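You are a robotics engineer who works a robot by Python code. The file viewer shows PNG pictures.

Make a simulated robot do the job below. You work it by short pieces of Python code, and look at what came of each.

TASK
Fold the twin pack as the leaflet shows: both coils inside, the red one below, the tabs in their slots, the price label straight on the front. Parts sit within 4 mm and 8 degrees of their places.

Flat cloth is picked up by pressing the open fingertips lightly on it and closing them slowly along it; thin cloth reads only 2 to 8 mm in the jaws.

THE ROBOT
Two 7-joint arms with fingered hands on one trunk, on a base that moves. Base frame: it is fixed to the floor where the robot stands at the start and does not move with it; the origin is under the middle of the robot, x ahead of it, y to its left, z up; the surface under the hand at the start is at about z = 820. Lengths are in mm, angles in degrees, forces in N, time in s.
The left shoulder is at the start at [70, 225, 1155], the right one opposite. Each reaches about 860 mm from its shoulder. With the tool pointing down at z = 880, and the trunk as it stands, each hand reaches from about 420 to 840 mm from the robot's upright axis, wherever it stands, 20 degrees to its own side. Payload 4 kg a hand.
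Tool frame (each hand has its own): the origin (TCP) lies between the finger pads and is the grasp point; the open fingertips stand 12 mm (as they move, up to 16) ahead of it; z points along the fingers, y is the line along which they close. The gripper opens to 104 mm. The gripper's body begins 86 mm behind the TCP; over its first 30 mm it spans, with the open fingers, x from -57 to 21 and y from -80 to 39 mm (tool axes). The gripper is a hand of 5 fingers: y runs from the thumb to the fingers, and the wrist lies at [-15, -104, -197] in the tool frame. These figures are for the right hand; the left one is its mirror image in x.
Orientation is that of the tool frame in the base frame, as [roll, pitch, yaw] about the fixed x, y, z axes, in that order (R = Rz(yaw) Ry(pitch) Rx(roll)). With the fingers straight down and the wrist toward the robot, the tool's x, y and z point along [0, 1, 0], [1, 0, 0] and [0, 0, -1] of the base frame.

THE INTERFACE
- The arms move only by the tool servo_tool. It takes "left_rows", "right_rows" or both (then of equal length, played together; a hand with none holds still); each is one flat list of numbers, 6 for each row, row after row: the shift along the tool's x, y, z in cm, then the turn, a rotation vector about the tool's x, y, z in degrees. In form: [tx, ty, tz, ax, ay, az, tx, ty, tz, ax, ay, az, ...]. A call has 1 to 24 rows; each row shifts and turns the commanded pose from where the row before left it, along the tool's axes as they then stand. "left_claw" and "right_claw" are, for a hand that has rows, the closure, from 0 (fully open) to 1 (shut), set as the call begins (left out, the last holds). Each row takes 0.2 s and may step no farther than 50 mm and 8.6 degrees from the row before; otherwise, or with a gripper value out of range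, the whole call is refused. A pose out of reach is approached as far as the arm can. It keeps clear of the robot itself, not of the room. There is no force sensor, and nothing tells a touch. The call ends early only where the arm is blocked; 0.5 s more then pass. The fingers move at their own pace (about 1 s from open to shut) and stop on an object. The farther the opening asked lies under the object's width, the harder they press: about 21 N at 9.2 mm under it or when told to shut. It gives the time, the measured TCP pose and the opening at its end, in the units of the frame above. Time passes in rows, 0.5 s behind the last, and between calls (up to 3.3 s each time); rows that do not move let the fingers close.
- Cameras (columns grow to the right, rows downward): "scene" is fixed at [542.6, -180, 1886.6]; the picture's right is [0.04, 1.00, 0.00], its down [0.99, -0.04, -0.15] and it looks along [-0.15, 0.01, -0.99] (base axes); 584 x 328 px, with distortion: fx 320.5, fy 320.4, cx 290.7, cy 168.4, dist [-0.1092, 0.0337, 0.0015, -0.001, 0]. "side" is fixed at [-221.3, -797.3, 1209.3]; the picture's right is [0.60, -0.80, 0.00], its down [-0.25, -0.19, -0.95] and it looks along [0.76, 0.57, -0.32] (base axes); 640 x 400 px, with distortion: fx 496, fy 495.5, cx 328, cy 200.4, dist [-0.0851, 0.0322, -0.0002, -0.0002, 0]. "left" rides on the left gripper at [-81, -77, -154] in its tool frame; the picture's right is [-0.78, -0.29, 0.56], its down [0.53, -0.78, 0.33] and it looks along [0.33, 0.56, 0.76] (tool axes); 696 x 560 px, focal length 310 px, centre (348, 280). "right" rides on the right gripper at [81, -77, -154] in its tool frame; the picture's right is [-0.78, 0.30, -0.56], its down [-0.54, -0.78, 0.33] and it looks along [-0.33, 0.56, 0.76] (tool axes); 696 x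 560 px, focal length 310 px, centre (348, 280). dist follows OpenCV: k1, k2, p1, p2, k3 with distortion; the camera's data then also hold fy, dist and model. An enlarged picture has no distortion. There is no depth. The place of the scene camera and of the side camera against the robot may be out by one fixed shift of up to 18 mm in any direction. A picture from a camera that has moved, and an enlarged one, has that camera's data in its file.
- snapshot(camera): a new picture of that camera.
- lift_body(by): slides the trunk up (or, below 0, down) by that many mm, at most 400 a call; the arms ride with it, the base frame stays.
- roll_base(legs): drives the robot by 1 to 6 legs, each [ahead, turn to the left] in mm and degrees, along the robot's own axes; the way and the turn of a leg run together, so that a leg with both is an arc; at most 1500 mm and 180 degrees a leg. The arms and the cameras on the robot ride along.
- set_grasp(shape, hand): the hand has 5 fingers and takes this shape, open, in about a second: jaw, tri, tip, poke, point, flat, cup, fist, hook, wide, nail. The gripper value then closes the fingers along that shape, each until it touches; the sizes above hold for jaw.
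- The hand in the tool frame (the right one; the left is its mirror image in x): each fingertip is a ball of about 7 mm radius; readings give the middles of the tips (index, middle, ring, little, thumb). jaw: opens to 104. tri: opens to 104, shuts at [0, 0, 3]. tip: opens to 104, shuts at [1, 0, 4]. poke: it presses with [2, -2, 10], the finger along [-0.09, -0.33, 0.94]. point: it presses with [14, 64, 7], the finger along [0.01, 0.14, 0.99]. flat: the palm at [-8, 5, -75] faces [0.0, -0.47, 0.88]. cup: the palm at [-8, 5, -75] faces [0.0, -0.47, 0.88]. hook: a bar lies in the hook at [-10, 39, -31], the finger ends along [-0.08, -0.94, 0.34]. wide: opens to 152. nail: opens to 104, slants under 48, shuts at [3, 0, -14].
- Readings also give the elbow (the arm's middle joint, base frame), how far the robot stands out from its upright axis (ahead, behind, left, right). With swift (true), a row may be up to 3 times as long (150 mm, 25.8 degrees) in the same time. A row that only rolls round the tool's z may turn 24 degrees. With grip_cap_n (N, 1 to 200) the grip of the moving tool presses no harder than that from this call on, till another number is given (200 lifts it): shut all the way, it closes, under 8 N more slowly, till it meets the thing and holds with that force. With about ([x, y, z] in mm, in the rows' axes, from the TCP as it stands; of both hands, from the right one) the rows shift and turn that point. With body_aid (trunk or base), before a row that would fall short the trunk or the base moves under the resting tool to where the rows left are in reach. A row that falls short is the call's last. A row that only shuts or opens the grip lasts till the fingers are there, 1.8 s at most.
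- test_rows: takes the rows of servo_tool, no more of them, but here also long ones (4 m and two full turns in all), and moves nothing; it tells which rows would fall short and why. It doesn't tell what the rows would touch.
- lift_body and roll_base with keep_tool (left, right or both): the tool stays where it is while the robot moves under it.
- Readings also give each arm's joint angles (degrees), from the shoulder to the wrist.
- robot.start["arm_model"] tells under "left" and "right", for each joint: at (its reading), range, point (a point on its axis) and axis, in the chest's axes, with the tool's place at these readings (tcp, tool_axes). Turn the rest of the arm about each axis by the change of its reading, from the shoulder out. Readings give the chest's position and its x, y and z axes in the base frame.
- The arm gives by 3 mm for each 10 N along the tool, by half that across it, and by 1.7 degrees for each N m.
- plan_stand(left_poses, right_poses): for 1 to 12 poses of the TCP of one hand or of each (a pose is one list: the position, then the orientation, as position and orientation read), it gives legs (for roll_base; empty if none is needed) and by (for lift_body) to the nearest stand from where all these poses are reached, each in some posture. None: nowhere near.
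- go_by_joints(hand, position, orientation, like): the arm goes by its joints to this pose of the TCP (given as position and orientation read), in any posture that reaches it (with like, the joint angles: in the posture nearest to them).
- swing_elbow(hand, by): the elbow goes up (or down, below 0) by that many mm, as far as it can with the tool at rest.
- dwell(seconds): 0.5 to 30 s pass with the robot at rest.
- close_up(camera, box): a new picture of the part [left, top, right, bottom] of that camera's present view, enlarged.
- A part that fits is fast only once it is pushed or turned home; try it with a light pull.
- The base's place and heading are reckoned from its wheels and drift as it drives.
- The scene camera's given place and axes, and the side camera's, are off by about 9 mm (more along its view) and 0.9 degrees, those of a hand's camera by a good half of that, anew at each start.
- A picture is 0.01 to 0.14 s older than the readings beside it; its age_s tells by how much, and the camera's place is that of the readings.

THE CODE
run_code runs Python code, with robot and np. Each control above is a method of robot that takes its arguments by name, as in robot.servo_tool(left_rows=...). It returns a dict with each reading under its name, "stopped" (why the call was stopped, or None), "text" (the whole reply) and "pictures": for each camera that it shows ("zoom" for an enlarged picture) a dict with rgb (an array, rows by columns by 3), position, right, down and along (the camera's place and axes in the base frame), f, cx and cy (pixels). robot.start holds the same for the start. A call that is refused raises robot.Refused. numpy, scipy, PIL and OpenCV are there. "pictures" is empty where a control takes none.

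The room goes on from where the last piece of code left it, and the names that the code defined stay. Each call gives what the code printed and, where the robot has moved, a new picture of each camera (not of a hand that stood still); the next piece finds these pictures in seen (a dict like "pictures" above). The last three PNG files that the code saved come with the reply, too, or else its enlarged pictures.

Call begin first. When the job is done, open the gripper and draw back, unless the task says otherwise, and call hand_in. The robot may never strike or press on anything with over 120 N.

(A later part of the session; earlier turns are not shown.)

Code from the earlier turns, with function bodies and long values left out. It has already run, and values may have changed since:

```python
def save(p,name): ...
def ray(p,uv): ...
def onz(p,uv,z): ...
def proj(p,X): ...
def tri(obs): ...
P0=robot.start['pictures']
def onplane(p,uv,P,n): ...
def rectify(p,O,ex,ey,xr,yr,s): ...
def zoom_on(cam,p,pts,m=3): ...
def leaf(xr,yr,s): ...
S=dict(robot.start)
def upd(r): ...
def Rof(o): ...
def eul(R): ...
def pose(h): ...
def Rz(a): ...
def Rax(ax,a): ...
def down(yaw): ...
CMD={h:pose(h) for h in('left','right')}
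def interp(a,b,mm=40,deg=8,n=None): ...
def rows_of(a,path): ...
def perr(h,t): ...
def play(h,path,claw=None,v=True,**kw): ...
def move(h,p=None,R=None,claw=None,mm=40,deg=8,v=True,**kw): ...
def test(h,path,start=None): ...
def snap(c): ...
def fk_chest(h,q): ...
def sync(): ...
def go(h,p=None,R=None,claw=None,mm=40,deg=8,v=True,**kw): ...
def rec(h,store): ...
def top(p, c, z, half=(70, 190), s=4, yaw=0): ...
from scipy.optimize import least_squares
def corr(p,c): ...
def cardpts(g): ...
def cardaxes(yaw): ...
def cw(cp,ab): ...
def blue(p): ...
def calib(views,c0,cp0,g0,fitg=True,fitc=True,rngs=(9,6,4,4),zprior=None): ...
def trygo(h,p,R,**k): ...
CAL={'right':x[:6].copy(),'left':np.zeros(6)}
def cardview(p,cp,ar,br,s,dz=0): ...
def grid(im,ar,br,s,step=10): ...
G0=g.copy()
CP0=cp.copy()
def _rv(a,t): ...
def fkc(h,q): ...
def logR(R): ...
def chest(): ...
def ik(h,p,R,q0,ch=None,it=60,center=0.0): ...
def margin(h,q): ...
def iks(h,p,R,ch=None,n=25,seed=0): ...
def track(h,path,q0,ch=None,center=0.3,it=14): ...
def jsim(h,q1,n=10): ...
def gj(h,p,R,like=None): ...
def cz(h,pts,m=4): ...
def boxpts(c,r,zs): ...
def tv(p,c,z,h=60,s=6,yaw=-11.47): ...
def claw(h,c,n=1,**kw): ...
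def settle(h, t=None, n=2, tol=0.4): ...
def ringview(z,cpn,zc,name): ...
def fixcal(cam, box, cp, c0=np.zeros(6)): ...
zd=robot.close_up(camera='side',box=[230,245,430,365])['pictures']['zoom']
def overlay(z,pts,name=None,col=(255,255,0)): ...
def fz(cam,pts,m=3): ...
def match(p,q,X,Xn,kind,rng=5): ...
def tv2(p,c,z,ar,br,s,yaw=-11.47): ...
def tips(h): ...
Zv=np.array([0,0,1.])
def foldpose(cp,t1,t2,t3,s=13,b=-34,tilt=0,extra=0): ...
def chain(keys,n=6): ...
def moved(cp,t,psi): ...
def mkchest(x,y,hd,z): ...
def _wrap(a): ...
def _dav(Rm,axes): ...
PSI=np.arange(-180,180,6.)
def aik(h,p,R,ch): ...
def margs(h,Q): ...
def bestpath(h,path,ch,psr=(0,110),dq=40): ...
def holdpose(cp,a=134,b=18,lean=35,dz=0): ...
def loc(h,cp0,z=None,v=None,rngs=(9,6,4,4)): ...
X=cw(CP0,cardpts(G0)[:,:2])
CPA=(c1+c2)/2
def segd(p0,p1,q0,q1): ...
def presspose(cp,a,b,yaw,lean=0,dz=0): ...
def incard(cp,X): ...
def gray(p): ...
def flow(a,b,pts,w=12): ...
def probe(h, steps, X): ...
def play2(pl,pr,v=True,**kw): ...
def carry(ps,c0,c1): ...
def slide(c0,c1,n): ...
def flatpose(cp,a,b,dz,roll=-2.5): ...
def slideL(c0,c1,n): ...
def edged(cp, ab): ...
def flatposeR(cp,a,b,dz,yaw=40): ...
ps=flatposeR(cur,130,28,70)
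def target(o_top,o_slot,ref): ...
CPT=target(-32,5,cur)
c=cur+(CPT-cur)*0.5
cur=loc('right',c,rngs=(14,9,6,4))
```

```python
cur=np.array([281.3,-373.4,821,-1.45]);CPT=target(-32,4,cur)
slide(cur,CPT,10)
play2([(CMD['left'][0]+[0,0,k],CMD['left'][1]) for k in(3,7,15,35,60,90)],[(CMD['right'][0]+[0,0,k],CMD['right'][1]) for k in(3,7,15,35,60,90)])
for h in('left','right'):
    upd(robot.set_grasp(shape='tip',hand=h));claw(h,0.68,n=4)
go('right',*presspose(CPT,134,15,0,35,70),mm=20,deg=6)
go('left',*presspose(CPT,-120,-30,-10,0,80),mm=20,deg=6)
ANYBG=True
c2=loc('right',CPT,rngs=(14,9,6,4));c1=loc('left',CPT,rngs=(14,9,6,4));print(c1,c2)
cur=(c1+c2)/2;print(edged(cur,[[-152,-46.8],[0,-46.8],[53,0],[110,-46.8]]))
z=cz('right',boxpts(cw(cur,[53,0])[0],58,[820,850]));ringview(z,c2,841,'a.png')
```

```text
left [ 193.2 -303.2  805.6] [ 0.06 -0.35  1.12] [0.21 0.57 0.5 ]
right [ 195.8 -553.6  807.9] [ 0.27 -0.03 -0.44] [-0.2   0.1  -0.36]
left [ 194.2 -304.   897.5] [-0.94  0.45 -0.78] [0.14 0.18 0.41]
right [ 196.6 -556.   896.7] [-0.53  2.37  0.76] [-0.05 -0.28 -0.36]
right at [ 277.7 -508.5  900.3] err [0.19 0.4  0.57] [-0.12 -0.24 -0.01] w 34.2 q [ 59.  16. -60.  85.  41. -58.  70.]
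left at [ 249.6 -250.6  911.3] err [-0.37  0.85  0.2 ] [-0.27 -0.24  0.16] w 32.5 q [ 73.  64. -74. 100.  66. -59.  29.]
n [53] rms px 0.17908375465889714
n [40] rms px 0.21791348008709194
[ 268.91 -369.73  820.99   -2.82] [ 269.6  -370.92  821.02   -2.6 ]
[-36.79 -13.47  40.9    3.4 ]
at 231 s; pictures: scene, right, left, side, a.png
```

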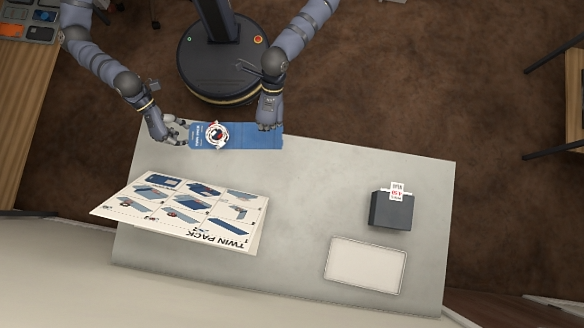

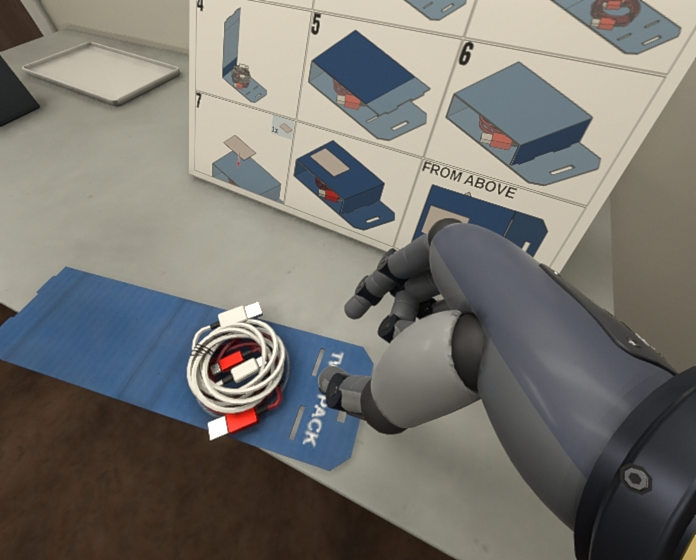

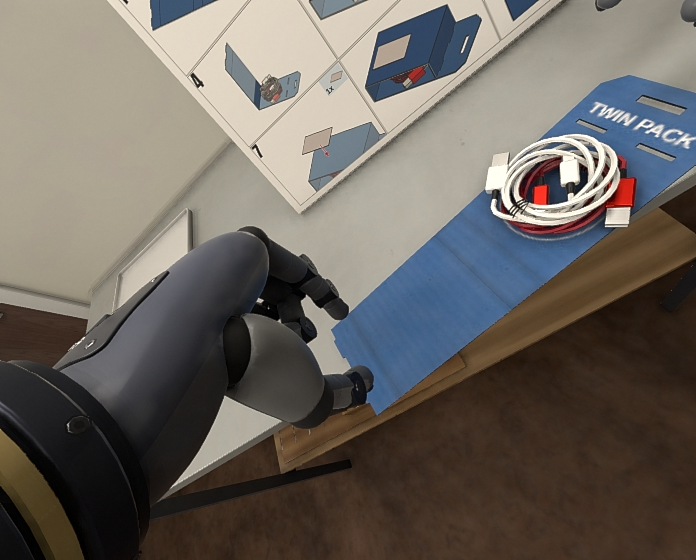

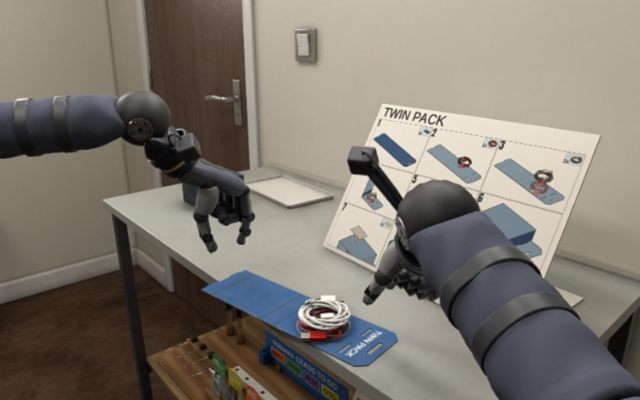

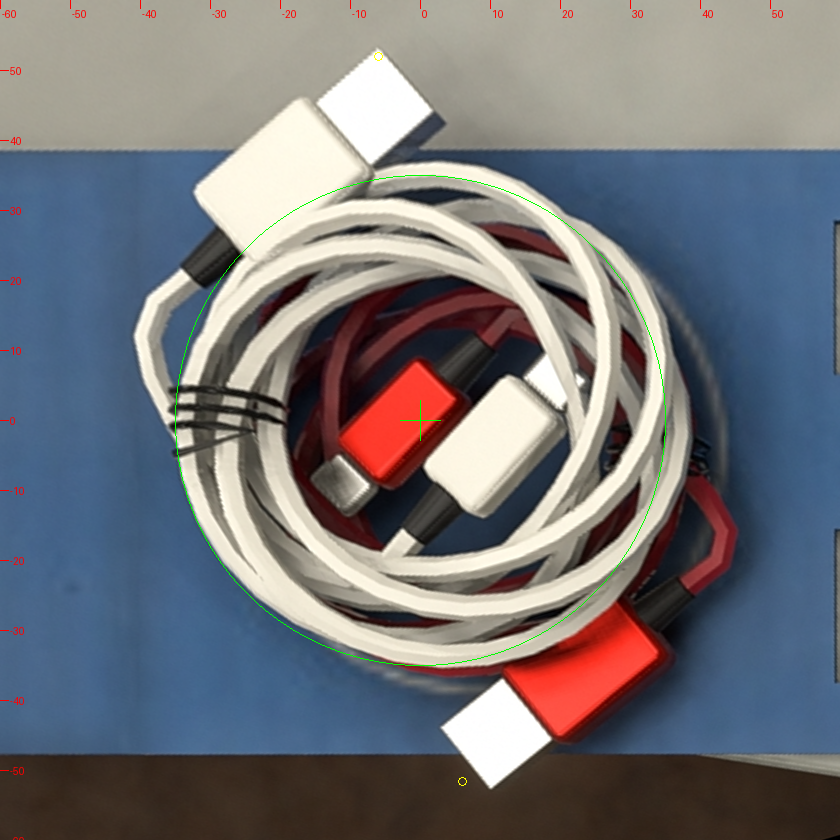

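```python
CP=cur.copy()
go('right',*presspose(CP,132,16,0,35,10),mm=15)
go('right',*presspose(CP,132,16,0,35,0.5),mm=3);print(incard(CP,tips('right'))[[0,4]])
go('left',[90,-220,1000],down(-10),mm=30,deg=6)
def shifted(ps,d): return ps[0]+np.array(d,float),ps[1]
A,B=cardaxes(CP[3])
for tilt in(5,10,15):
    b=bestpath('left',[foldpose(CP,*k_,tilt=tilt) for k_ in chain([(0,0,0),(20,15,15),(90,25,15),(90,60,30),(90,80,95),(90,90,95)],12)],chest(),psr=(0,110),dq=45)
    print(tilt,round(b[0]),np.round(b[1][[0,11,-1]]).astype(int).tolist(),b[3],round(np.abs(b[1][:,5]).min()))
PRE=shifted(foldpose(CP,0,0,0,tilt=10),-90*B+[0,0,110]);print(PRE[0])
Q,El,W=aik('left',*PRE,chest());m=margs('left',Q)
for br in range(4):
    for k in np.where((m[br]>5)&(PSI>=-12)&(PSI<80))[0][::2]:print(br,PSI[k],np.round(Q[br,k]),np.round(El[k]))
```

```text
right at [ 278.6 -505.8  840.6] err [0.3  0.86 0.27] [ 0.09 -0.25 -0.38] w 34.2 q [ 55.  16. -62.  80.  40. -51.  68.]
right at [ 279.2 -506.5  833.6] err [-0.3   1.56 -2.23] [-0.01 -0.25 -0.28] w 34.8 q [ 54.  16. -62.  79.  39. -50.  67.]
[[132.46  38.75  10.32]
 [133.32  -6.65  10.56]]
left at [  88.5 -219.7  999.3] err [ 1.5 -0.3  0.7] [-0.04 -0.2   0.4 ] w 32.3 q [ 76.  91. -64. 131.  76. -69.  38.]
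5 18 [[4, 2, 22, 110, 23, -66, 154], [6, -3, -25, 107, -92, -59, 135], [6, 26, -32, 102, -105, 3, 34]] [ 0.  0.  0.  0.  0.  0.  0.  0.  0.  0.  0.  0.  0.  0.  0.  0.  0.  6. 12. 18. 24. 30. 36. 36. 42. 42. 36.] 3
10 22 [[5, 2, 25, 108, 28, -69, 147], [12, 5, -33, 108, -81, -73, 128], [12, 32, -43, 99, -123, -10, 55]] [ 0.  0.  0.  0.  6. 12. 12. 12. 12. 12. 12. 12. 12. 12. 12. 12. 12. 12. 12. 18. 24. 30. 36. 42. 42. 48. 48.] 10
15 22 [[4, 8, 24, 107, 36, -69, 145], [19, 11, -42, 108, -72, -87, 125], [12, 31, -44, 95, -141, -16, 69]] [ 6.  6.  6.  6. 12. 18. 24. 24. 24. 24. 24. 24. 24. 24. 24. 24. 24. 24. 24. 24. 24. 30. 36. 42. 42. 48. 48.] 16
[ 149.16 -211.86  930.25]
2 -12.0 [  10.   -6.   39.  135. -153.   99.  -36.] [-208. -341.  821.]
2 0.0 [   3.    2.   33.  135. -148.   93.  -26.] [-239. -290.  815.]
2 12.0 [  -2.   12.   28.  135. -144.   87.  -17.] [-265. -237.  821.]
2 24.0 [  -7.   21.   24.  135. -141.   80.   -8.] [-287. -184.  838.]
2 36.0 [ -12.   31.   21.  135. -139.   73.    1.] [-302. -133.  866.]
2 48.0 [ -16.   41.   18.  135. -139.   65.   10.] [-311.  -86.  903.]
2 60.0 [ -21.   51.   16.  135. -139.   58.   20.] [-312.  -47.  948.]
2 72.0 [ -26.   62.   15.  135. -142.   51.   31.] [-305.  -15.  998.]
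3 -12.0 [ 10.  -6.  39. 135.  27. -99. 144.] [-208. -341.  821.]
3 0.0 [  3.   2.  33. 135.  32. -93. 154.] [-239. -290.  815.]
3 12.0 [ -2.  12.  28. 135.  36. -87. 163.] [-265. -237.  821.]
3 60.0 [ -21.   51.   16.  135.   41.  -58. -160.] [-312.  -47.  948.]
3 72.0 [ -26.   62.   15.  135.   38.  -51. -149.] [-305.  -15.  998.]
at 236 s; pictures: scene, right, left, side
```

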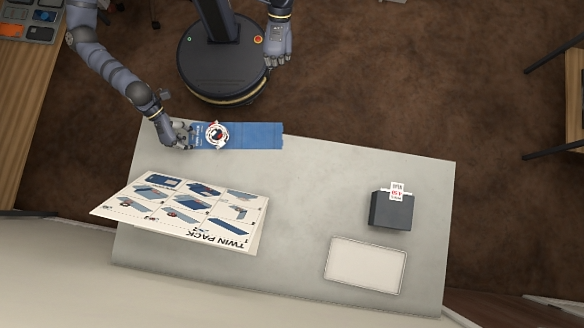

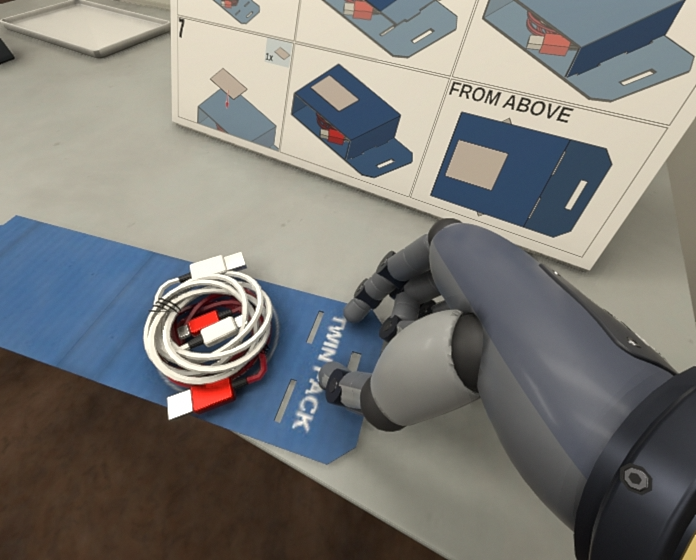

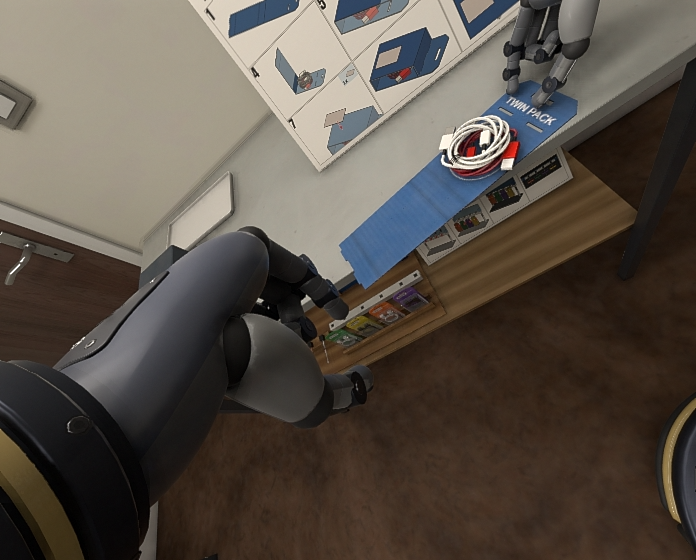

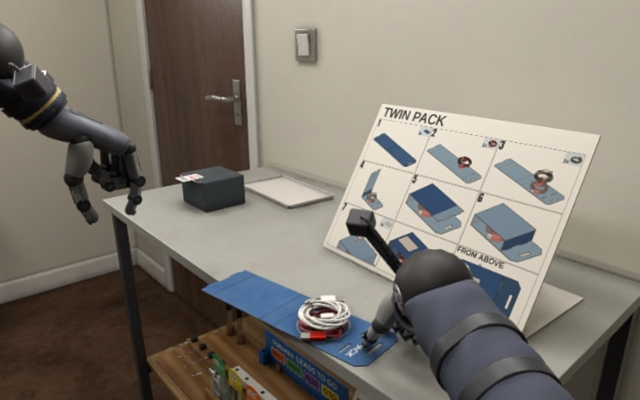

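```python
qpre=Q[3,PSI==0][0];jsim('left',qpre,8)
gj('left',*PRE,like=qpre)
```

```text
[  91. -220. 1000.] el [-238.   17. 1148.] wr [  -9. -187. 1198.]
[ 116. -287. 1017.] el [-181.    5. 1125.] wr [   4. -232. 1202.]
[ 132. -350. 1037.] el [-136.  -18. 1086.] wr [  10. -266. 1204.]
[ 142. -397. 1062.] el [-107.  -49. 1035.] wr [  10. -283. 1202.]
[ 154. -416. 1087.] el [-98. -88. 978.] wr [  10. -283. 1194.]
[ 171. -401. 1098.] el [-109. -132.  921.] wr [   9. -268. 1175.]
[ 187. -354. 1081.] el [-139. -182.  872.] wr [   3. -242. 1142.]
[ 186. -285. 1024.] el [-184. -235.  835.] wr [ -13. -211. 1093.]
[ 149. -212.  930.] el [-239. -290.  815.] wr [ -47. -183. 1035.]
left at [ 148.8 -212.6  930.8] err [ 0.36  0.74 -0.55] [ 0.24  0.15 -0.01] q [-33. 130. -16. 134. 152.  39. 146.] elbow [-126.1, -64.4, 1308.3]
at 240 s; pictures: scene, right, left, side
```

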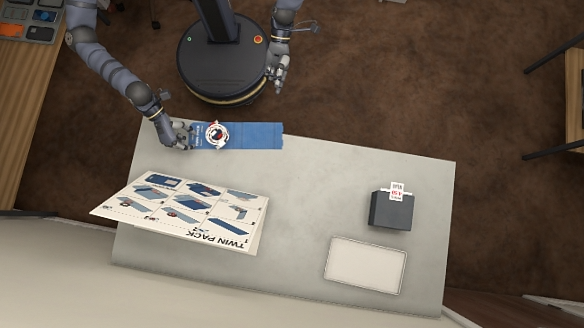

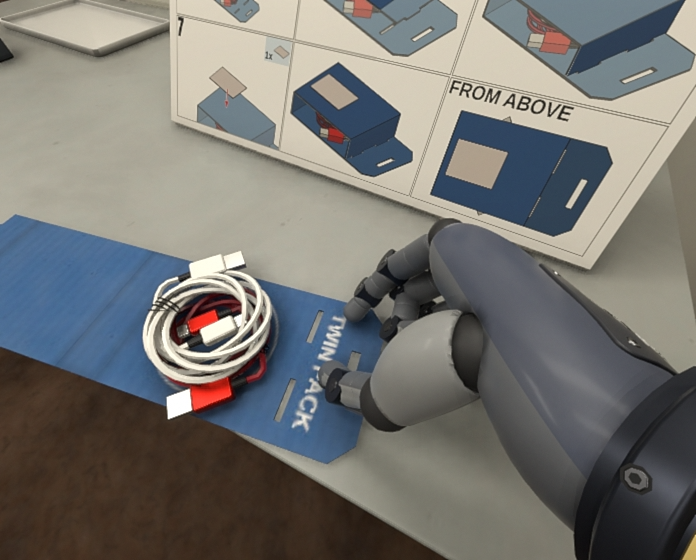

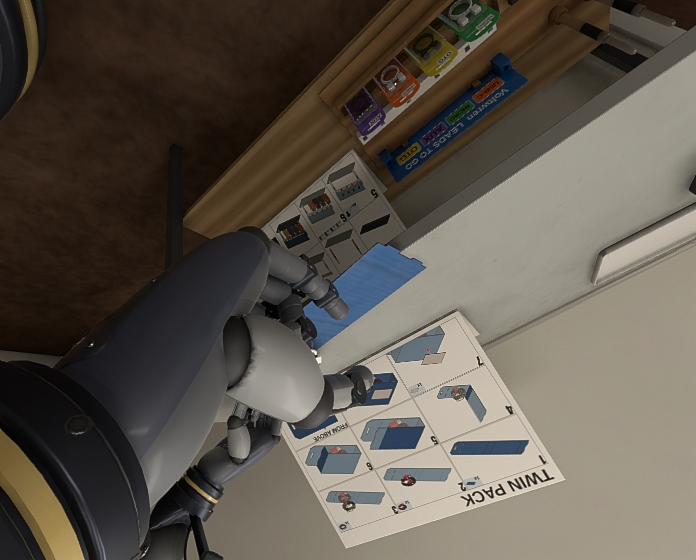

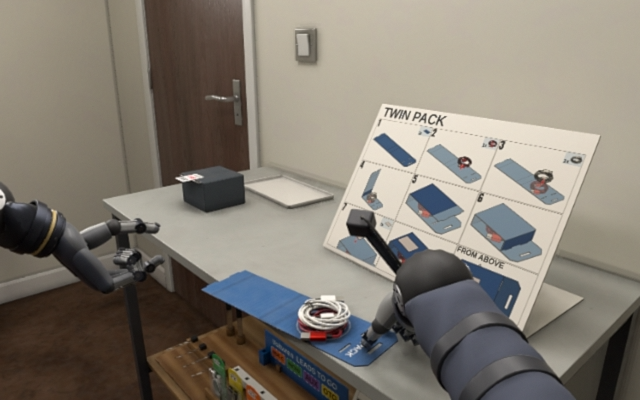

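```python
def foldtest(tilt,keys=[(0,0,0),(20,15,15),(90,25,15),(90,60,30),(90,80,95),(90,90,95)],n=14,pre=True):
    path=[foldpose(CP,*k_,tilt=tilt) for k_ in chain(keys,n)]
    if pre:path=[shifted(path[0],-50*B)]+path
    while len(path)>24:n+=1;path=([path[0]] if pre else [])+[foldpose(CP,*k_,tilt=tilt) for k_ in chain(keys,n)]
    t=test('left',path);print(tilt,len(path),t.split('\n')[0][:400])
for tilt in(-20,-10,0,10,20):foldtest(tilt)
```

```text
-20 24 left hand would fall short: row 1, 2, 3, 4, 5, 6, 7, 8, 9, 10, 11, 12, 13, 14, 15, 16, 17, 18, 19, 20, 21, 22, 23, 24 (row 1: joint 2, 5 at its end (1 is at the shoulder); short by 68.0 mm and 18.0 degrees; another posture of the arm reaches the last pose; with body_aid the robot looks for a place from which the rows are in reach)
-10 24 left hand would fall short: row 1, 2, 3, 4, 5, 6, 7, 8, 9, 10, 11, 12, 13, 14, 15, 16, 17, 18, 19, 20, 21, 22, 23, 24 (row 1: joint 2, 5 at its end (1 is at the shoulder); short by 45.0 mm and 8.0 degrees; another posture of the arm reaches the last pose; with body_aid the robot looks for a place from which the rows are in reach)
0 24 left hand would fall short: row 1, 2, 3, 4, 5, 6, 7, 8, 9, 10, 11, 12, 13, 14, 15, 16, 17, 18, 19, 20, 21, 22, 23, 24 (row 1: joint 1, 2 at its end (1 is at the shoulder); short by 7.0 mm and 1.0 degrees; another posture of the arm reaches the last pose; with body_aid the robot looks for a place from which the rows are in reach)
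10 24 left hand would fall short: row 2, 4, 5, 6, 7, 8, 9, 10, 11, 12, 13, 14, 15, 16, 17, 18, 19, 20, 21, 22, 23, 24 (row 2: joint 1 at its end (1 is at the shoulder); short by 24.0 mm and 0.0 degrees; another posture of the arm reaches the last pose; with body_aid the robot looks for a place from which the rows are in reach)
20 24 left hand would fall short: row 5, 6, 7, 8, 9, 10, 11, 12, 13, 14, 15, 16, 17, 18, 19, 20, 21, 22, 23, 24 (row 5: joint 2, 5 at its end (1 is at the shoulder); short by 23.0 mm and 13.0 degrees; another posture of the arm reaches the last pose; with body_aid the robot looks for a place from which the rows are in reach)
at 240 s; pictures: scene, side
```

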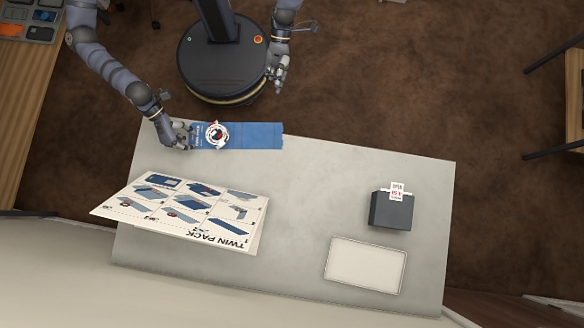

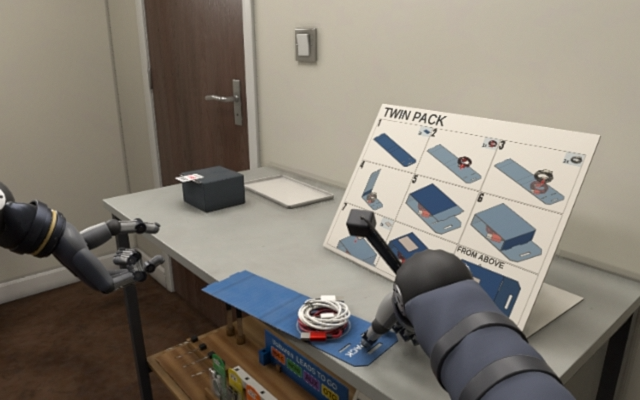

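```python
def sol(h,ps,psi,near):
    Q,El,W=aik(h,*ps,chest());k=np.abs(PSI-psi).argmin();br=np.abs(Q[:,k]-np.array(near)).sum(1).argmin();return Q[br,k]
R50=foldpose(CP,0,0,60,tilt=15)[1];PS=(np.array([210,-170,990.]),R50)
q=sol('left',PS,24,[10,15,10,110,-10,-70,130]);print(q);jsim('left',q,8)
gj('left',*PS,like=q)
```

```text
[  9.52  25.49   8.24 129.93  -2.07 -86.72 135.79]
[ 149. -212.  930.] el [-130.  -65. 1309.] wr [ -47. -184. 1034.]
[ 138. -287.  949.] el [-172.  -22. 1264.] wr [ -43. -185. 1034.]
[ 117. -337.  970.] el [-208.    6. 1207.] wr [ -36. -189. 1036.]
[ 106. -361.  979.] el [-234.   16. 1141.] wr [ -29. -193. 1039.]
[ 116. -362.  978.] el [-250.   10. 1070.] wr [ -21. -199. 1045.]
[ 150. -340.  978.] el [-252.  -14. 1001.] wr [ -13. -205. 1051.]
[ 190. -295.  985.] el [-243.  -54.  939.] wr [  -4. -213. 1058.]
[ 215. -233.  994.] el [-224. -107.  889.] wr [   4. -222. 1066.]
[ 210. -170.  990.] el [-198. -172.  854.] wr [  12. -233. 1074.]
left at [ 209.6 -169.3  989.9] err [ 0.4 -0.7  0.1] [ 0.05  0.13 -0.19] q [ -44.  113.   20.  130. -160.   71.   42.] elbow [-147.2, -17.8, 1229.8]
at 247 s; pictures: scene, left, side
```

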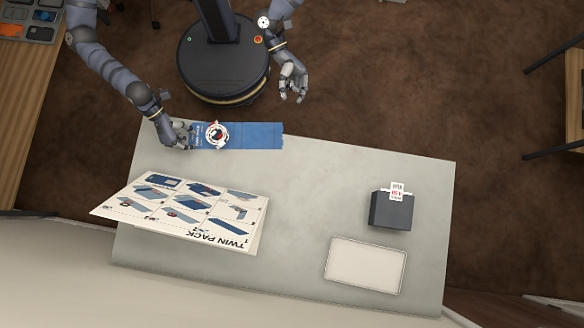

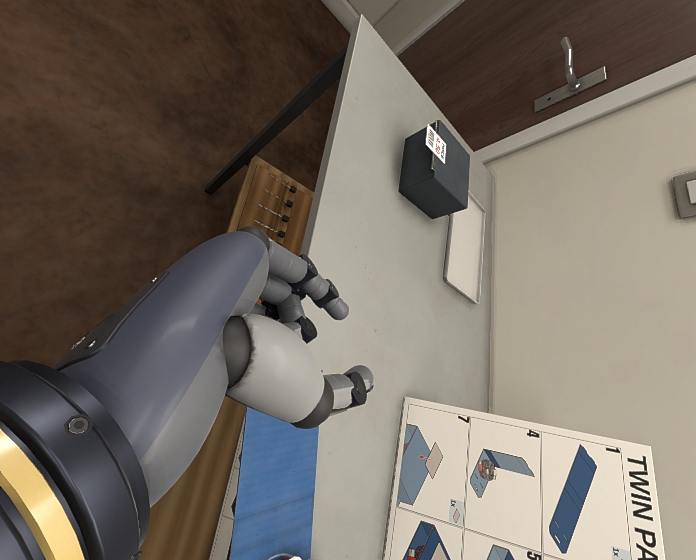

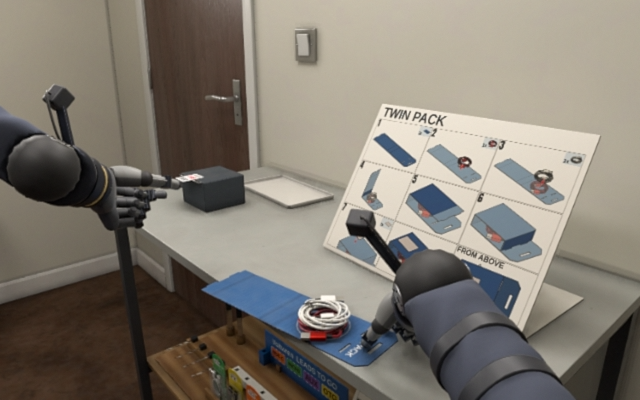

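```python
PS=(np.array([200,-180,1020.]),down(-10))
q=sol('left',PS,70,[60,45,-45,105,55,-80,25]);print(q);jsim('left',q,8)
gj('left',*PS,like=q)
```

```text
[ 64.21  73.58 -45.72 105.84  74.21 -76.28  22.23]
[ 208. -169.  989.] el [-150.  -17. 1229.] wr [  11. -232. 1073.]
[ 184. -174.  947.] el [-186.   -3. 1226.] wr [  20. -197. 1097.]
[ 183. -218.  968.] el [-215.    7. 1211.] wr [  25. -166. 1117.]
[ 211. -240. 1046.] el [-233.   14. 1188.] wr [  29. -141. 1131.]
[ 247. -199. 1129.] el [-239.   18. 1161.] wr [  36. -125. 1142.]
[ 271. -122. 1159.] el [-232.   17. 1135.] wr [  47. -117. 1153.]
[ 277.  -74. 1118.] el [-213.   13. 1116.] wr [  63. -119. 1167.]
[ 257.  -99. 1052.] el [-186.    5. 1106.] wr [  82. -129. 1188.]
[ 200. -180. 1020.] el [-154.   -5. 1109.] wr [ 100. -147. 1217.]
left at [ 200.1 -179.9 1020.3] err [-0.1 -0.1 -0.3] [-0.1   0.02  0.  ] q [ 66.  74. -47. 106.  75. -76.  22.] elbow [-154.9, -6.4, 1110.4]
at 253 s; pictures: scene, left, side
```

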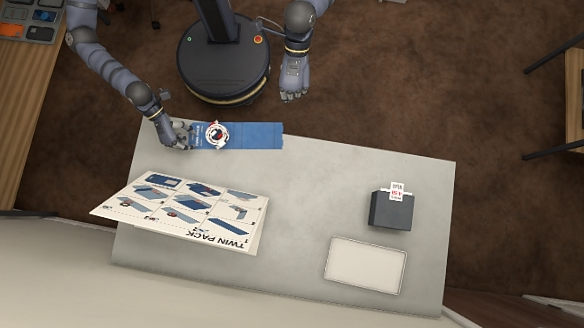

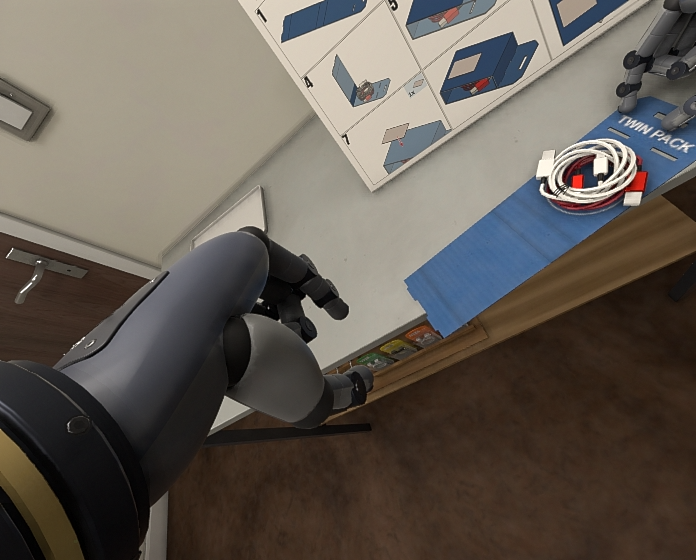

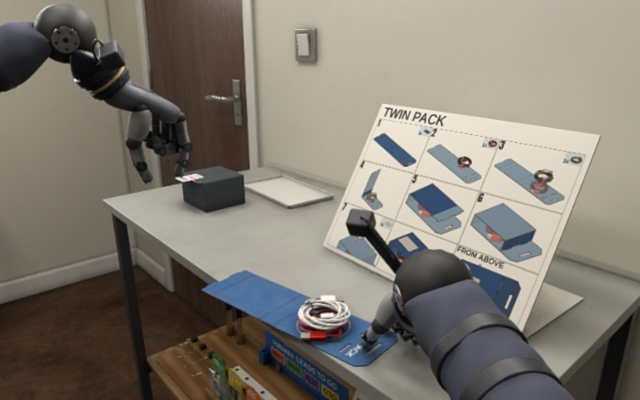

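```python
def fkw(h,q):
    c,Rc=chest();p,R,pts,_=fkc(h,q);return Rc@p+c,Rc@R
R30=foldpose(CP,0,0,30,tilt=15)[1];PS=(np.array([225,-190,930.]),R30)
qT=sol('left',PS,24,[10,15,10,110,10,-70,140]);print(qT);jsim('left',qT,6)
q0=np.array(S['left_joint angles'])
for t in(1/3,2/3):
    q=q0+(qT-q0)*t;gj('left',*fkw('left',q),like=q)
    if np.abs(np.array(S['left_joint angles'])-q).max()>30:break
```

```text
[  6.79  25.19  12.04 123.06  18.74 -81.36 153.76]
[ 200. -181. 1020.] el [-154.   -6. 1109.] wr [ 100. -148. 1217.]
[ 221. -239. 1009.] el [-127.  -24. 1071.] wr [ 106. -189. 1195.]
[ 236. -284. 1003.] el [-113.  -48. 1025.] wr [ 103. -217. 1170.]
[ 248. -306.  999.] el [-115.  -74.  975.] wr [  95. -230. 1143.]
[ 255. -299.  991.] el [-133. -104.  925.] wr [  80. -230. 1112.]
[ 252. -258.  970.] el [-166. -136.  881.] wr [  60. -220. 1077.]
[ 225. -190.  930.] el [-212. -171.  846.] wr [  30. -201. 1039.]
left at [ 235.3 -283.9 1004. ] err [ 0.8  -0.15 -1.17] [ 0.13  0.06 -0.08] q [ 45.  57. -27. 112.  55. -78.  66.] elbow [-113.6, -46.9, 1025.2]
left at [ 252.8 -297.2  995.9] err [ 1.37 -0.07 -0.03] [-0.05 -0.06 -0.33] q [ 34.  58. -24. 118.  44. -68. 124.] elbow [-144.7, -45.3, 1002.1]
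at 256 s; pictures: scene, left, side
```

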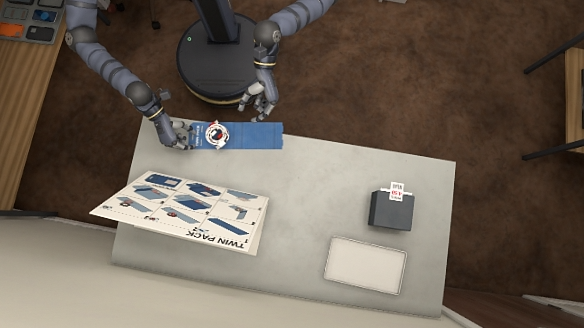

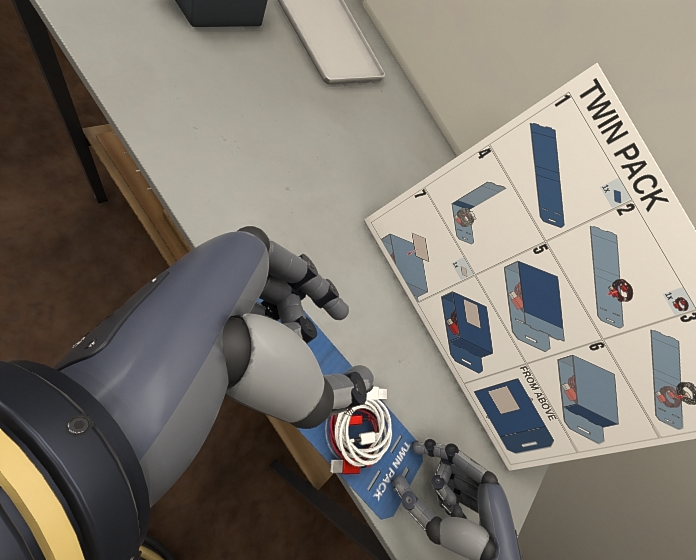

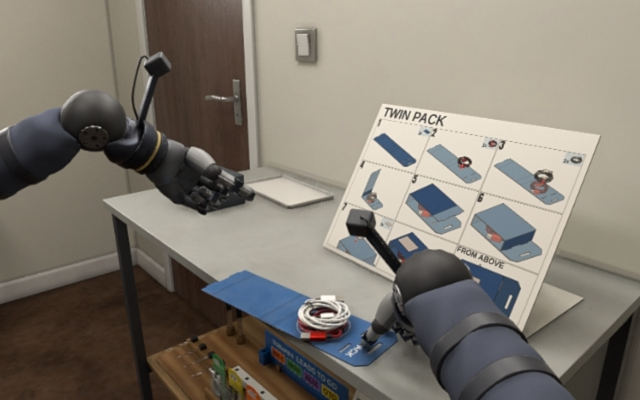

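```python
r=upd(robot.swing_elbow(hand='left',by=-140));print(S['left_elbow'],S['left_joint angles'],perr('left',CMD['left']))
for tilt in(0,10,20):
    pre=shifted(foldpose(CP,0,0,0,tilt=tilt),-50*B+[0,0,70])
    print(test('left',[pre,shifted(pre,[0,0,-70])]).split('\n')[0])
```

```text
[-100.5, -263.7, 866.1] [28.5, 9.3, 14.2, 117.5, 19.3, -96.6, 79.8] (array([ 1.07,  0.23, -0.03]), array([-0.  , -0.16,  0.05]))
every row is in reach
every row is in reach
every row is in reach
at 258 s; pictures: scene, side
```

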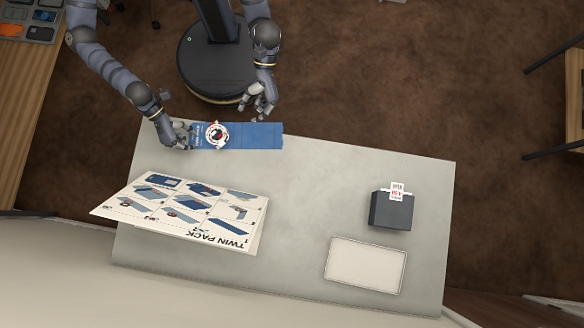

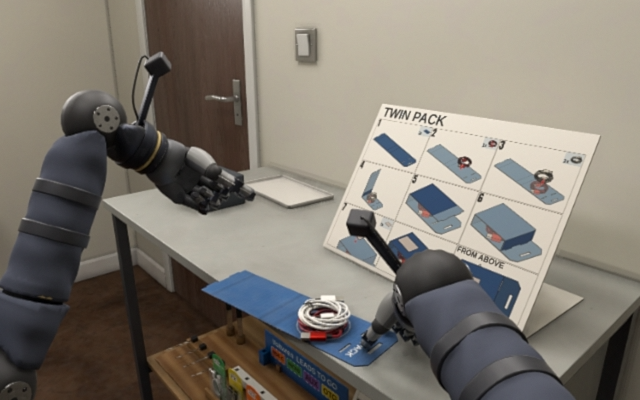

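```python
pre=shifted(foldpose(CP,0,0,0,tilt=12),-55*B)
go('left',*shifted(pre,[0,0,80]),mm=25,deg=6)
go('left',*pre,mm=20,deg=6);print(S['left_elbow'])
for tilt in(0,6,12,18):foldtest(tilt)
r=robot.close_up(camera='side',box=[100,200,340,350]); save(r['pictures']['zoom'],'a.png')
```

```text
left at [ 184.1 -211.5  900.2] err [ 0.05 -1.9   0.05] [-0.   -0.   -0.01] w 32.3 q [  2.   7.  28. 125.  34. -84. 154.]
left at [ 184.6 -212.8  819.8] err [-0.45 -0.6   0.45] [-0.26  0.17  0.19] w 32.3 q [ -4.   4.  27. 117.  35. -70. 146.]
[-282.0, -282.8, 814.9]
0 24 every row is in reach
6 24 every row is in reach
12 24 every row is in reach
18 24 every row is in reach
at 263 s; pictures: scene, left, side, a.png
```

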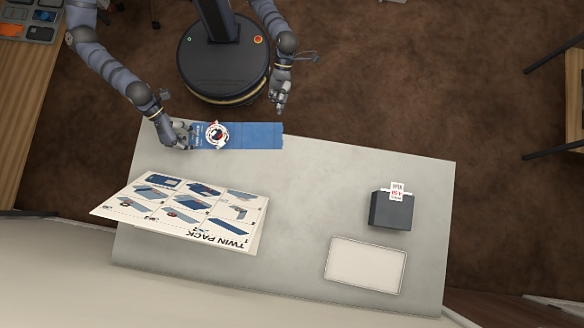

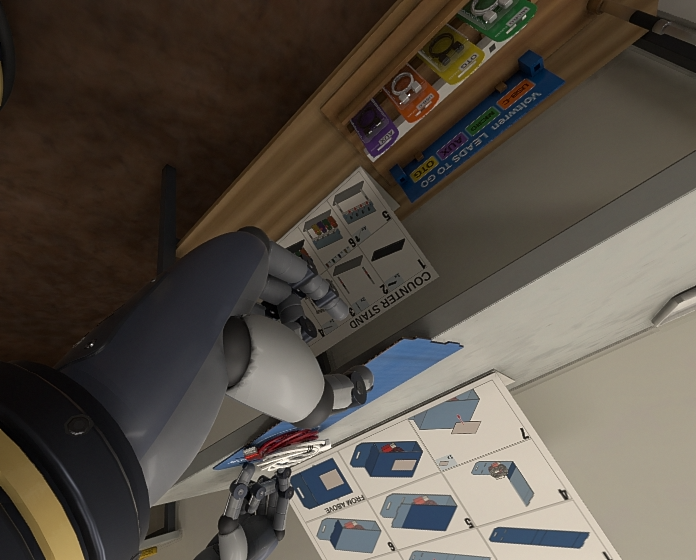

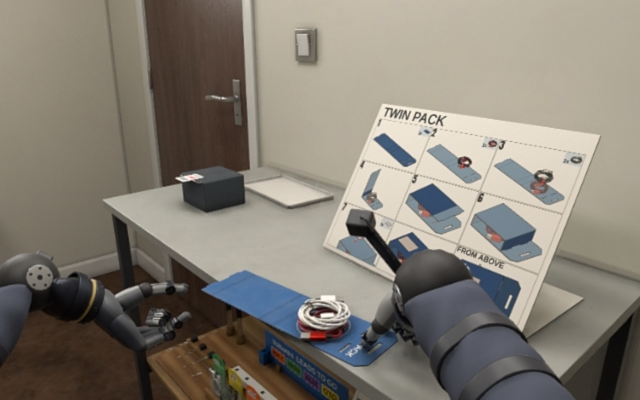

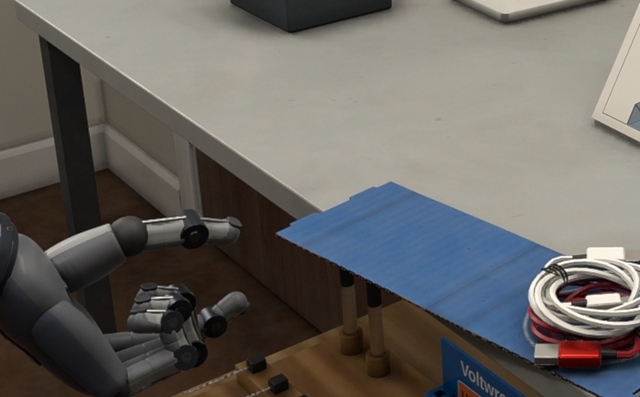

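```python
TILT=10
dry=[shifted(foldpose(CP,*k_,tilt=TILT),-65*B) for k_ in chain([(0,0,0),(20,15,15),(90,25,15),(90,60,30),(90,80,95),(90,90,90)],6)]
go('left',*dry[0],claw=0.95,v=False)
print(len(dry),test('left',dry[2::2][:24]).split('\n')[0])
for i in range(1,len(dry),8):play('left',dry[i:i+8])
print(S['left_fingertips'],S['left_elbow'])
r=robot.close_up(camera='side',box=[170,260,410,400]); save(r['pictures']['zoom'],'a.png')
r=robot.close_up(camera='scene',box=[150,70,270,160]); save(r['pictures']['zoom'],'b.png')
```

```text
50 every row is in reach
left at [ 172.3 -234.4  894.9] err [0.84 0.28 0.57] [0.13 0.09 0.03] w 3.3 q [ -6.   8.   5. 132. -12. -72. 148.]
left at [ 169.5 -321.7  963.2] err [-0.45  1.28  0.67] [ 0.04  0.2  -0.01] w 3.3 q [  2.  11. -26. 129. -60. -81. 136.]
left at [ 164.4 -428.2  955.1] err [-0.45 -0.07 -0.01] [-0.22  0.08 -0.05] w 3.3 q [  9.  13. -49. 110. -92. -82. 122.]
left at [ 163.1 -475.4  903.3] err [-1.33  1.17  0.95] [-0.21  0.07  0.09] w 3.3 q [  12.   20.  -58.   97. -109.  -74.  107.]
left at [ 161.5 -479.7  875.4] err [0.06 0.99 0.59] [-0.26  0.05 -0.13] w 3.3 q [  14.   33.  -62.  100. -114.  -55.   80.]
left at [ 161.9 -474.9  845.8] err [-0.19 -0.63 -0.55] [ 0.01 -0.22  0.02] w 3.3 q [  13.   42.  -58.  108. -102.  -28.   42.]
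left at [ 162.5 -476.1  834.9] err [-0.78  0.74  0.75] [-0.03  0.   -0.01] w 3.3 q [  13.   42.  -58.  107. -102.  -27.   40.]
[[-1.1, 10.0, 4.9], [8.6, -3.5, -47.4], [24.7, -7.4, -54.8], [35.5, -8.0, -61.5], [-0.3, -10.5, 3.1]] [-193.7, -111.1, 894.5]
at 277 s; pictures: scene, left, side, a.png, b.png
```

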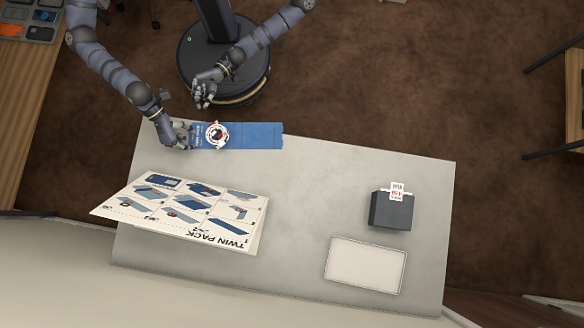

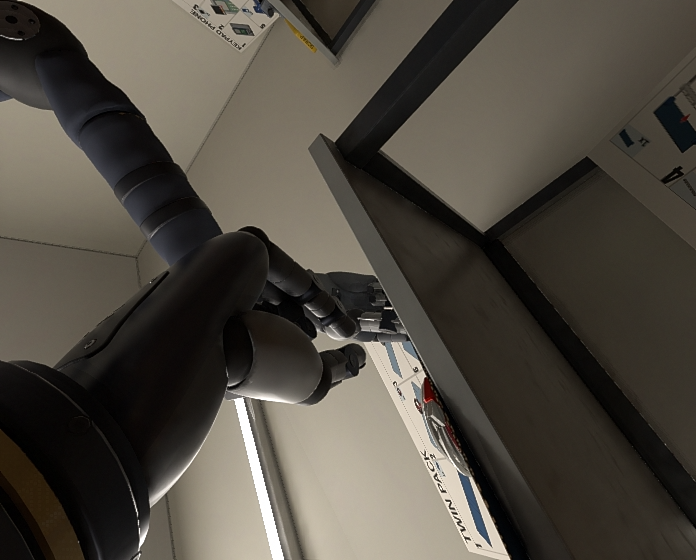

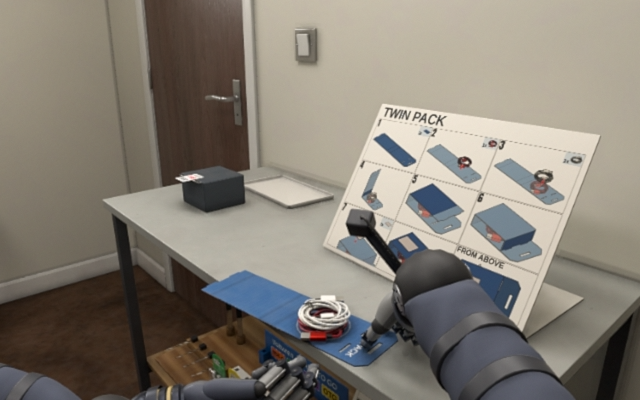

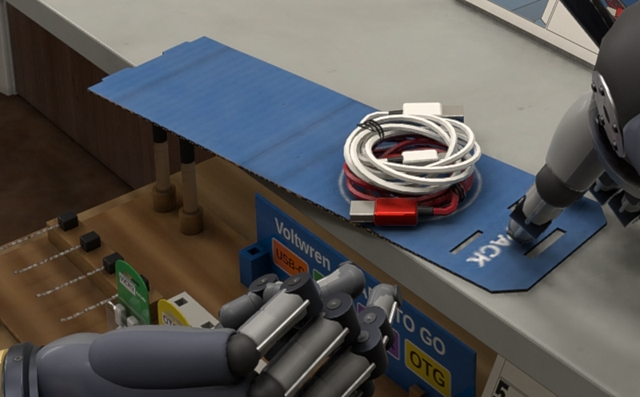

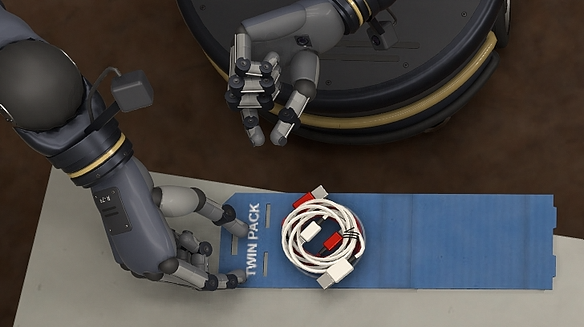

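```python
back=dry[-2::-1]
print(test('left',back[1::2][:24]).split('\n')[0])
for i in range(0,len(back),16):play('left',back[i:i+16])
print(S['left_elbow'])
claw('left',0.75,n=3);print(S['left_gripper_width'],S['left_fingertips'])
foldtest(TILT)
```

```text
every row is in reach
left at [ 161.9 -475.8  900.6] err [-0.18  0.39  0.08] [ 0.05  0.22 -0.14] w 3.3 q [  13.   22.  -60.   96. -110.  -74.  104.]
left at [ 167.3 -333.8  967.4] err [ 1.08 -0.82  0.07] [0.11 0.41 0.2 ] w 3.3 q [  4.  14. -31. 128. -64. -83. 136.]
left at [ 175.4 -212.2  830.5] err [-1.28 -1.18 -0.34] [ 0.04 -0.14 -0.27] w 3.3 q [ -9.  11.  20. 121.  29. -65. 157.]
left at [ 175.  -213.7  820.6] err [-0.86  0.66 -0.35] [-0.1   0.02 -0.11] w 3.3 q [-10.  10.  21. 119.  34. -64. 157.]
[-309.3, -240.4, 819.7]
26.7 [[-0.3, 20.9, 3.9], [8.6, -3.5, -47.4], [24.7, -7.4, -54.8], [35.5, -8.0, -61.5], [0.0, -20.7, 3.2]]
10 24 every row is in reach
at 290 s; pictures: scene, left, side
```

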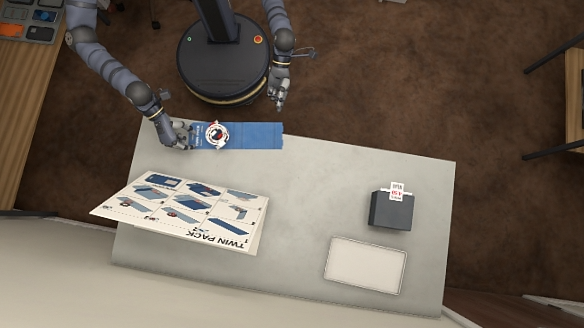

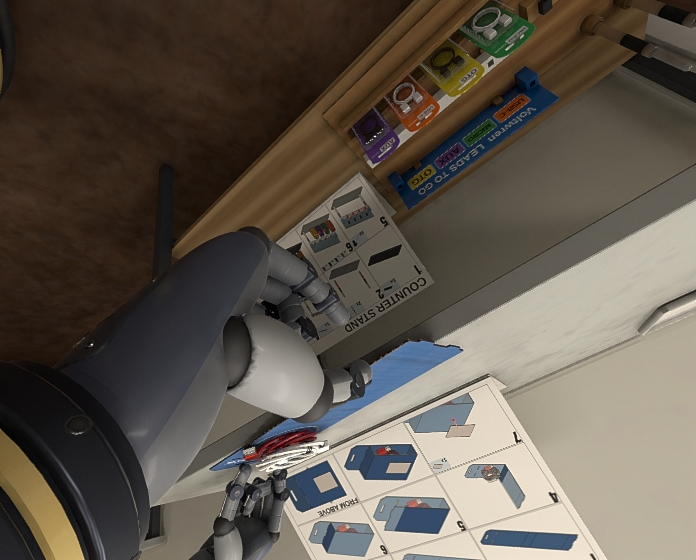

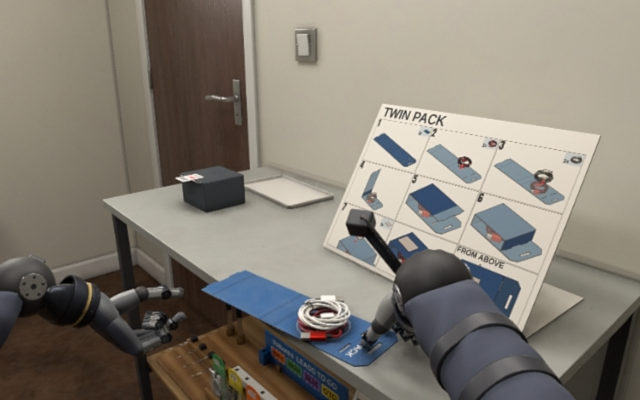

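```python
c2=loc('right',CP,rngs=(9,6,4));print(c2,CP)
CP=(c2+CP)/2;A,B=cardaxes(CP[3])
def fixcal2(cam,box,cp,c0,rngs=(16,10,6,4)):
    z=robot.close_up(camera=cam,box=box)['pictures']['zoom'];c=np.array(c0,float)
    cpn=cardpts(G0);X=cw(cp,cpn[:,:2]);Xn=cw(cp,cpn[:,:2]+cpn[:,2:4])
    for rng in rngs:
        m=match(z,corr(z,c),X,Xn,cpn[:,4],rng)
        f=lambda c:np.r_[((proj(corr(z,c),X[m[:,0].astype(int)])-m[:,1:3])*m[:,3:5]).sum(1)/0.4,(c-c0)/np.array([5,5,5,.3,.3,.3])]
        s=least_squares(f,c,loc='soft_l1');c=s.x
    print(cam,len(m),np.sqrt(np.mean(s.fun[:len(m)]**2))*.4,c);return c,z
def shiftcal(cam,c,d):
    M=np.stack([P0[cam]['right'],P0[cam]['down'],P0[cam]['along']],1);c=c.copy();c[:3]+=M.T@d;return c
drift=np.r_[CPA[:2]-CP0[:2],0.3];CAL0=dict(CAL)
CAL['scene'],zs=fixcal2('scene',[175,100,295,170],CP,shiftcal('scene',CAL0['scene'],drift))
CAL['side'],zd=fixcal2('side',[190,255,410,390],CP,shiftcal('side',CAL0['side'],drift))
X=cw(CP,cardpts(G0)[:,:2]);overlay(corr(zs,CAL['scene']),X,'a.png');overlay(corr(zd,CAL['side']),X,'b.png')
SS,BB=12.0,-35.0
def FP(t1,t2,t3,extra=0): return foldpose(CP,t1,t2,t3,s=SS,b=BB,tilt=TILT,extra=extra)
go('left',*shifted(FP(0,0,0),-25*B),mm=15)
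go('left',*FP(0,0,0),mm=6)
print(incard(CP,tips('left'))[[0,4]])
r=robot.close_up(camera='side',box=[150,250,280,335]); save(r['pictures']['zoom'],'c.png')
```

```text
n [41] rms px 0.2066535778337747
[ 268.48 -370.11  821.03   -2.5 ] [ 269.25 -370.32  821.     -2.71]
Traceback (most recent call last):
  File "code71", line 15, in <module>
    CAL['scene'],zs=fixcal2('scene',[175,100,295,170],CP,shiftcal('scene',CAL0['scene'],drift))
                    ~~~~~~~^^^^^^^^^^^^^^^^^^^^^^^^^^^^^^^^^^^^^^^^^^^^^^^^^^^^^^^^^^^^^^^^^^^^
  File "code71", line 10, in fixcal2
    s=least_squares(f,c,loc='soft_l1');c=s.x
TypeError: least_squares() got an unexpected keyword argument 'loc'
at 290 s; pictures: 493_zoom.png
```

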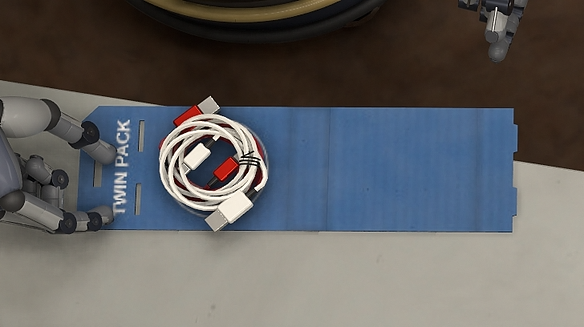

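```python
def fixcal2(cam,box,cp,c0,rngs=(16,10,6,4)):
    z=robot.close_up(camera=cam,box=box)['pictures']['zoom'];c=np.array(c0,float)
    cpn=cardpts(G0);X=cw(cp,cpn[:,:2]);Xn=cw(cp,cpn[:,:2]+cpn[:,2:4])
    for rng in rngs:
        m=match(z,corr(z,c),X,Xn,cpn[:,4],rng)
        f=lambda c:np.r_[((proj(corr(z,c),X[m[:,0].astype(int)])-m[:,1:3])*m[:,3:5]).sum(1)/0.4,(c-c0)/np.array([5,5,5,.3,.3,.3])]
        s=least_squares(f,c,loss='soft_l1');c=s.x
    print(cam,len(m),np.sqrt(np.mean(s.fun[:len(m)]**2))*.4,c);return c,z
CAL['scene'],zs=fixcal2('scene',[175,100,295,170],CP,shiftcal('scene',CAL0['scene'],drift))
CAL['side'],zd=fixcal2('side',[190,255,410,390],CP,shiftcal('side',CAL0['side'],drift))
X=cw(CP,cardpts(G0)[:,:2]);overlay(corr(zs,CAL['scene']),X,'a.png');overlay(corr(zd,CAL['side']),X,'b.png')
SS,BB=12.0,-35.0
def FP(t1,t2,t3,extra=0): return foldpose(CP,t1,t2,t3,s=SS,b=BB,tilt=TILT,extra=extra)
go('left',*shifted(FP(0,0,0),-25*B),mm=15)
go('left',*FP(0,0,0),mm=6)
print(incard(CP,tips('left'))[[0,4]])
r=robot.close_up(camera='side',box=[150,250,280,335]); save(r['pictures']['zoom'],'c.png')
```

```text
scene 56 0.07584440758481907 [ 2.54  6.12 13.9   0.   -0.46  0.01]
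side 63 0.3300301742773883 [10.72 -1.26 14.54 -0.14 -0.91  0.95]
left at [ 212.7 -216.4  820.3] err [-0.33  0.52 -0.03] [-0.12 -0.08 -0.1 ] w 26.7 q [ -3.  11.  19. 113.  32. -64. 157.]
left at [ 236.1 -216.9  820.5] err [ 1.24 -0.12 -0.23] [-0.12 -0.08 -0.1 ] w 26.7 q [  1.  12.  17. 109.  31. -64. 157.]
[[-151.34  -35.83  -21.43]
 [-151.08  -36.51   20.18]]
at 292 s; pictures: scene, left, side, a.png, b.png, c.png
```

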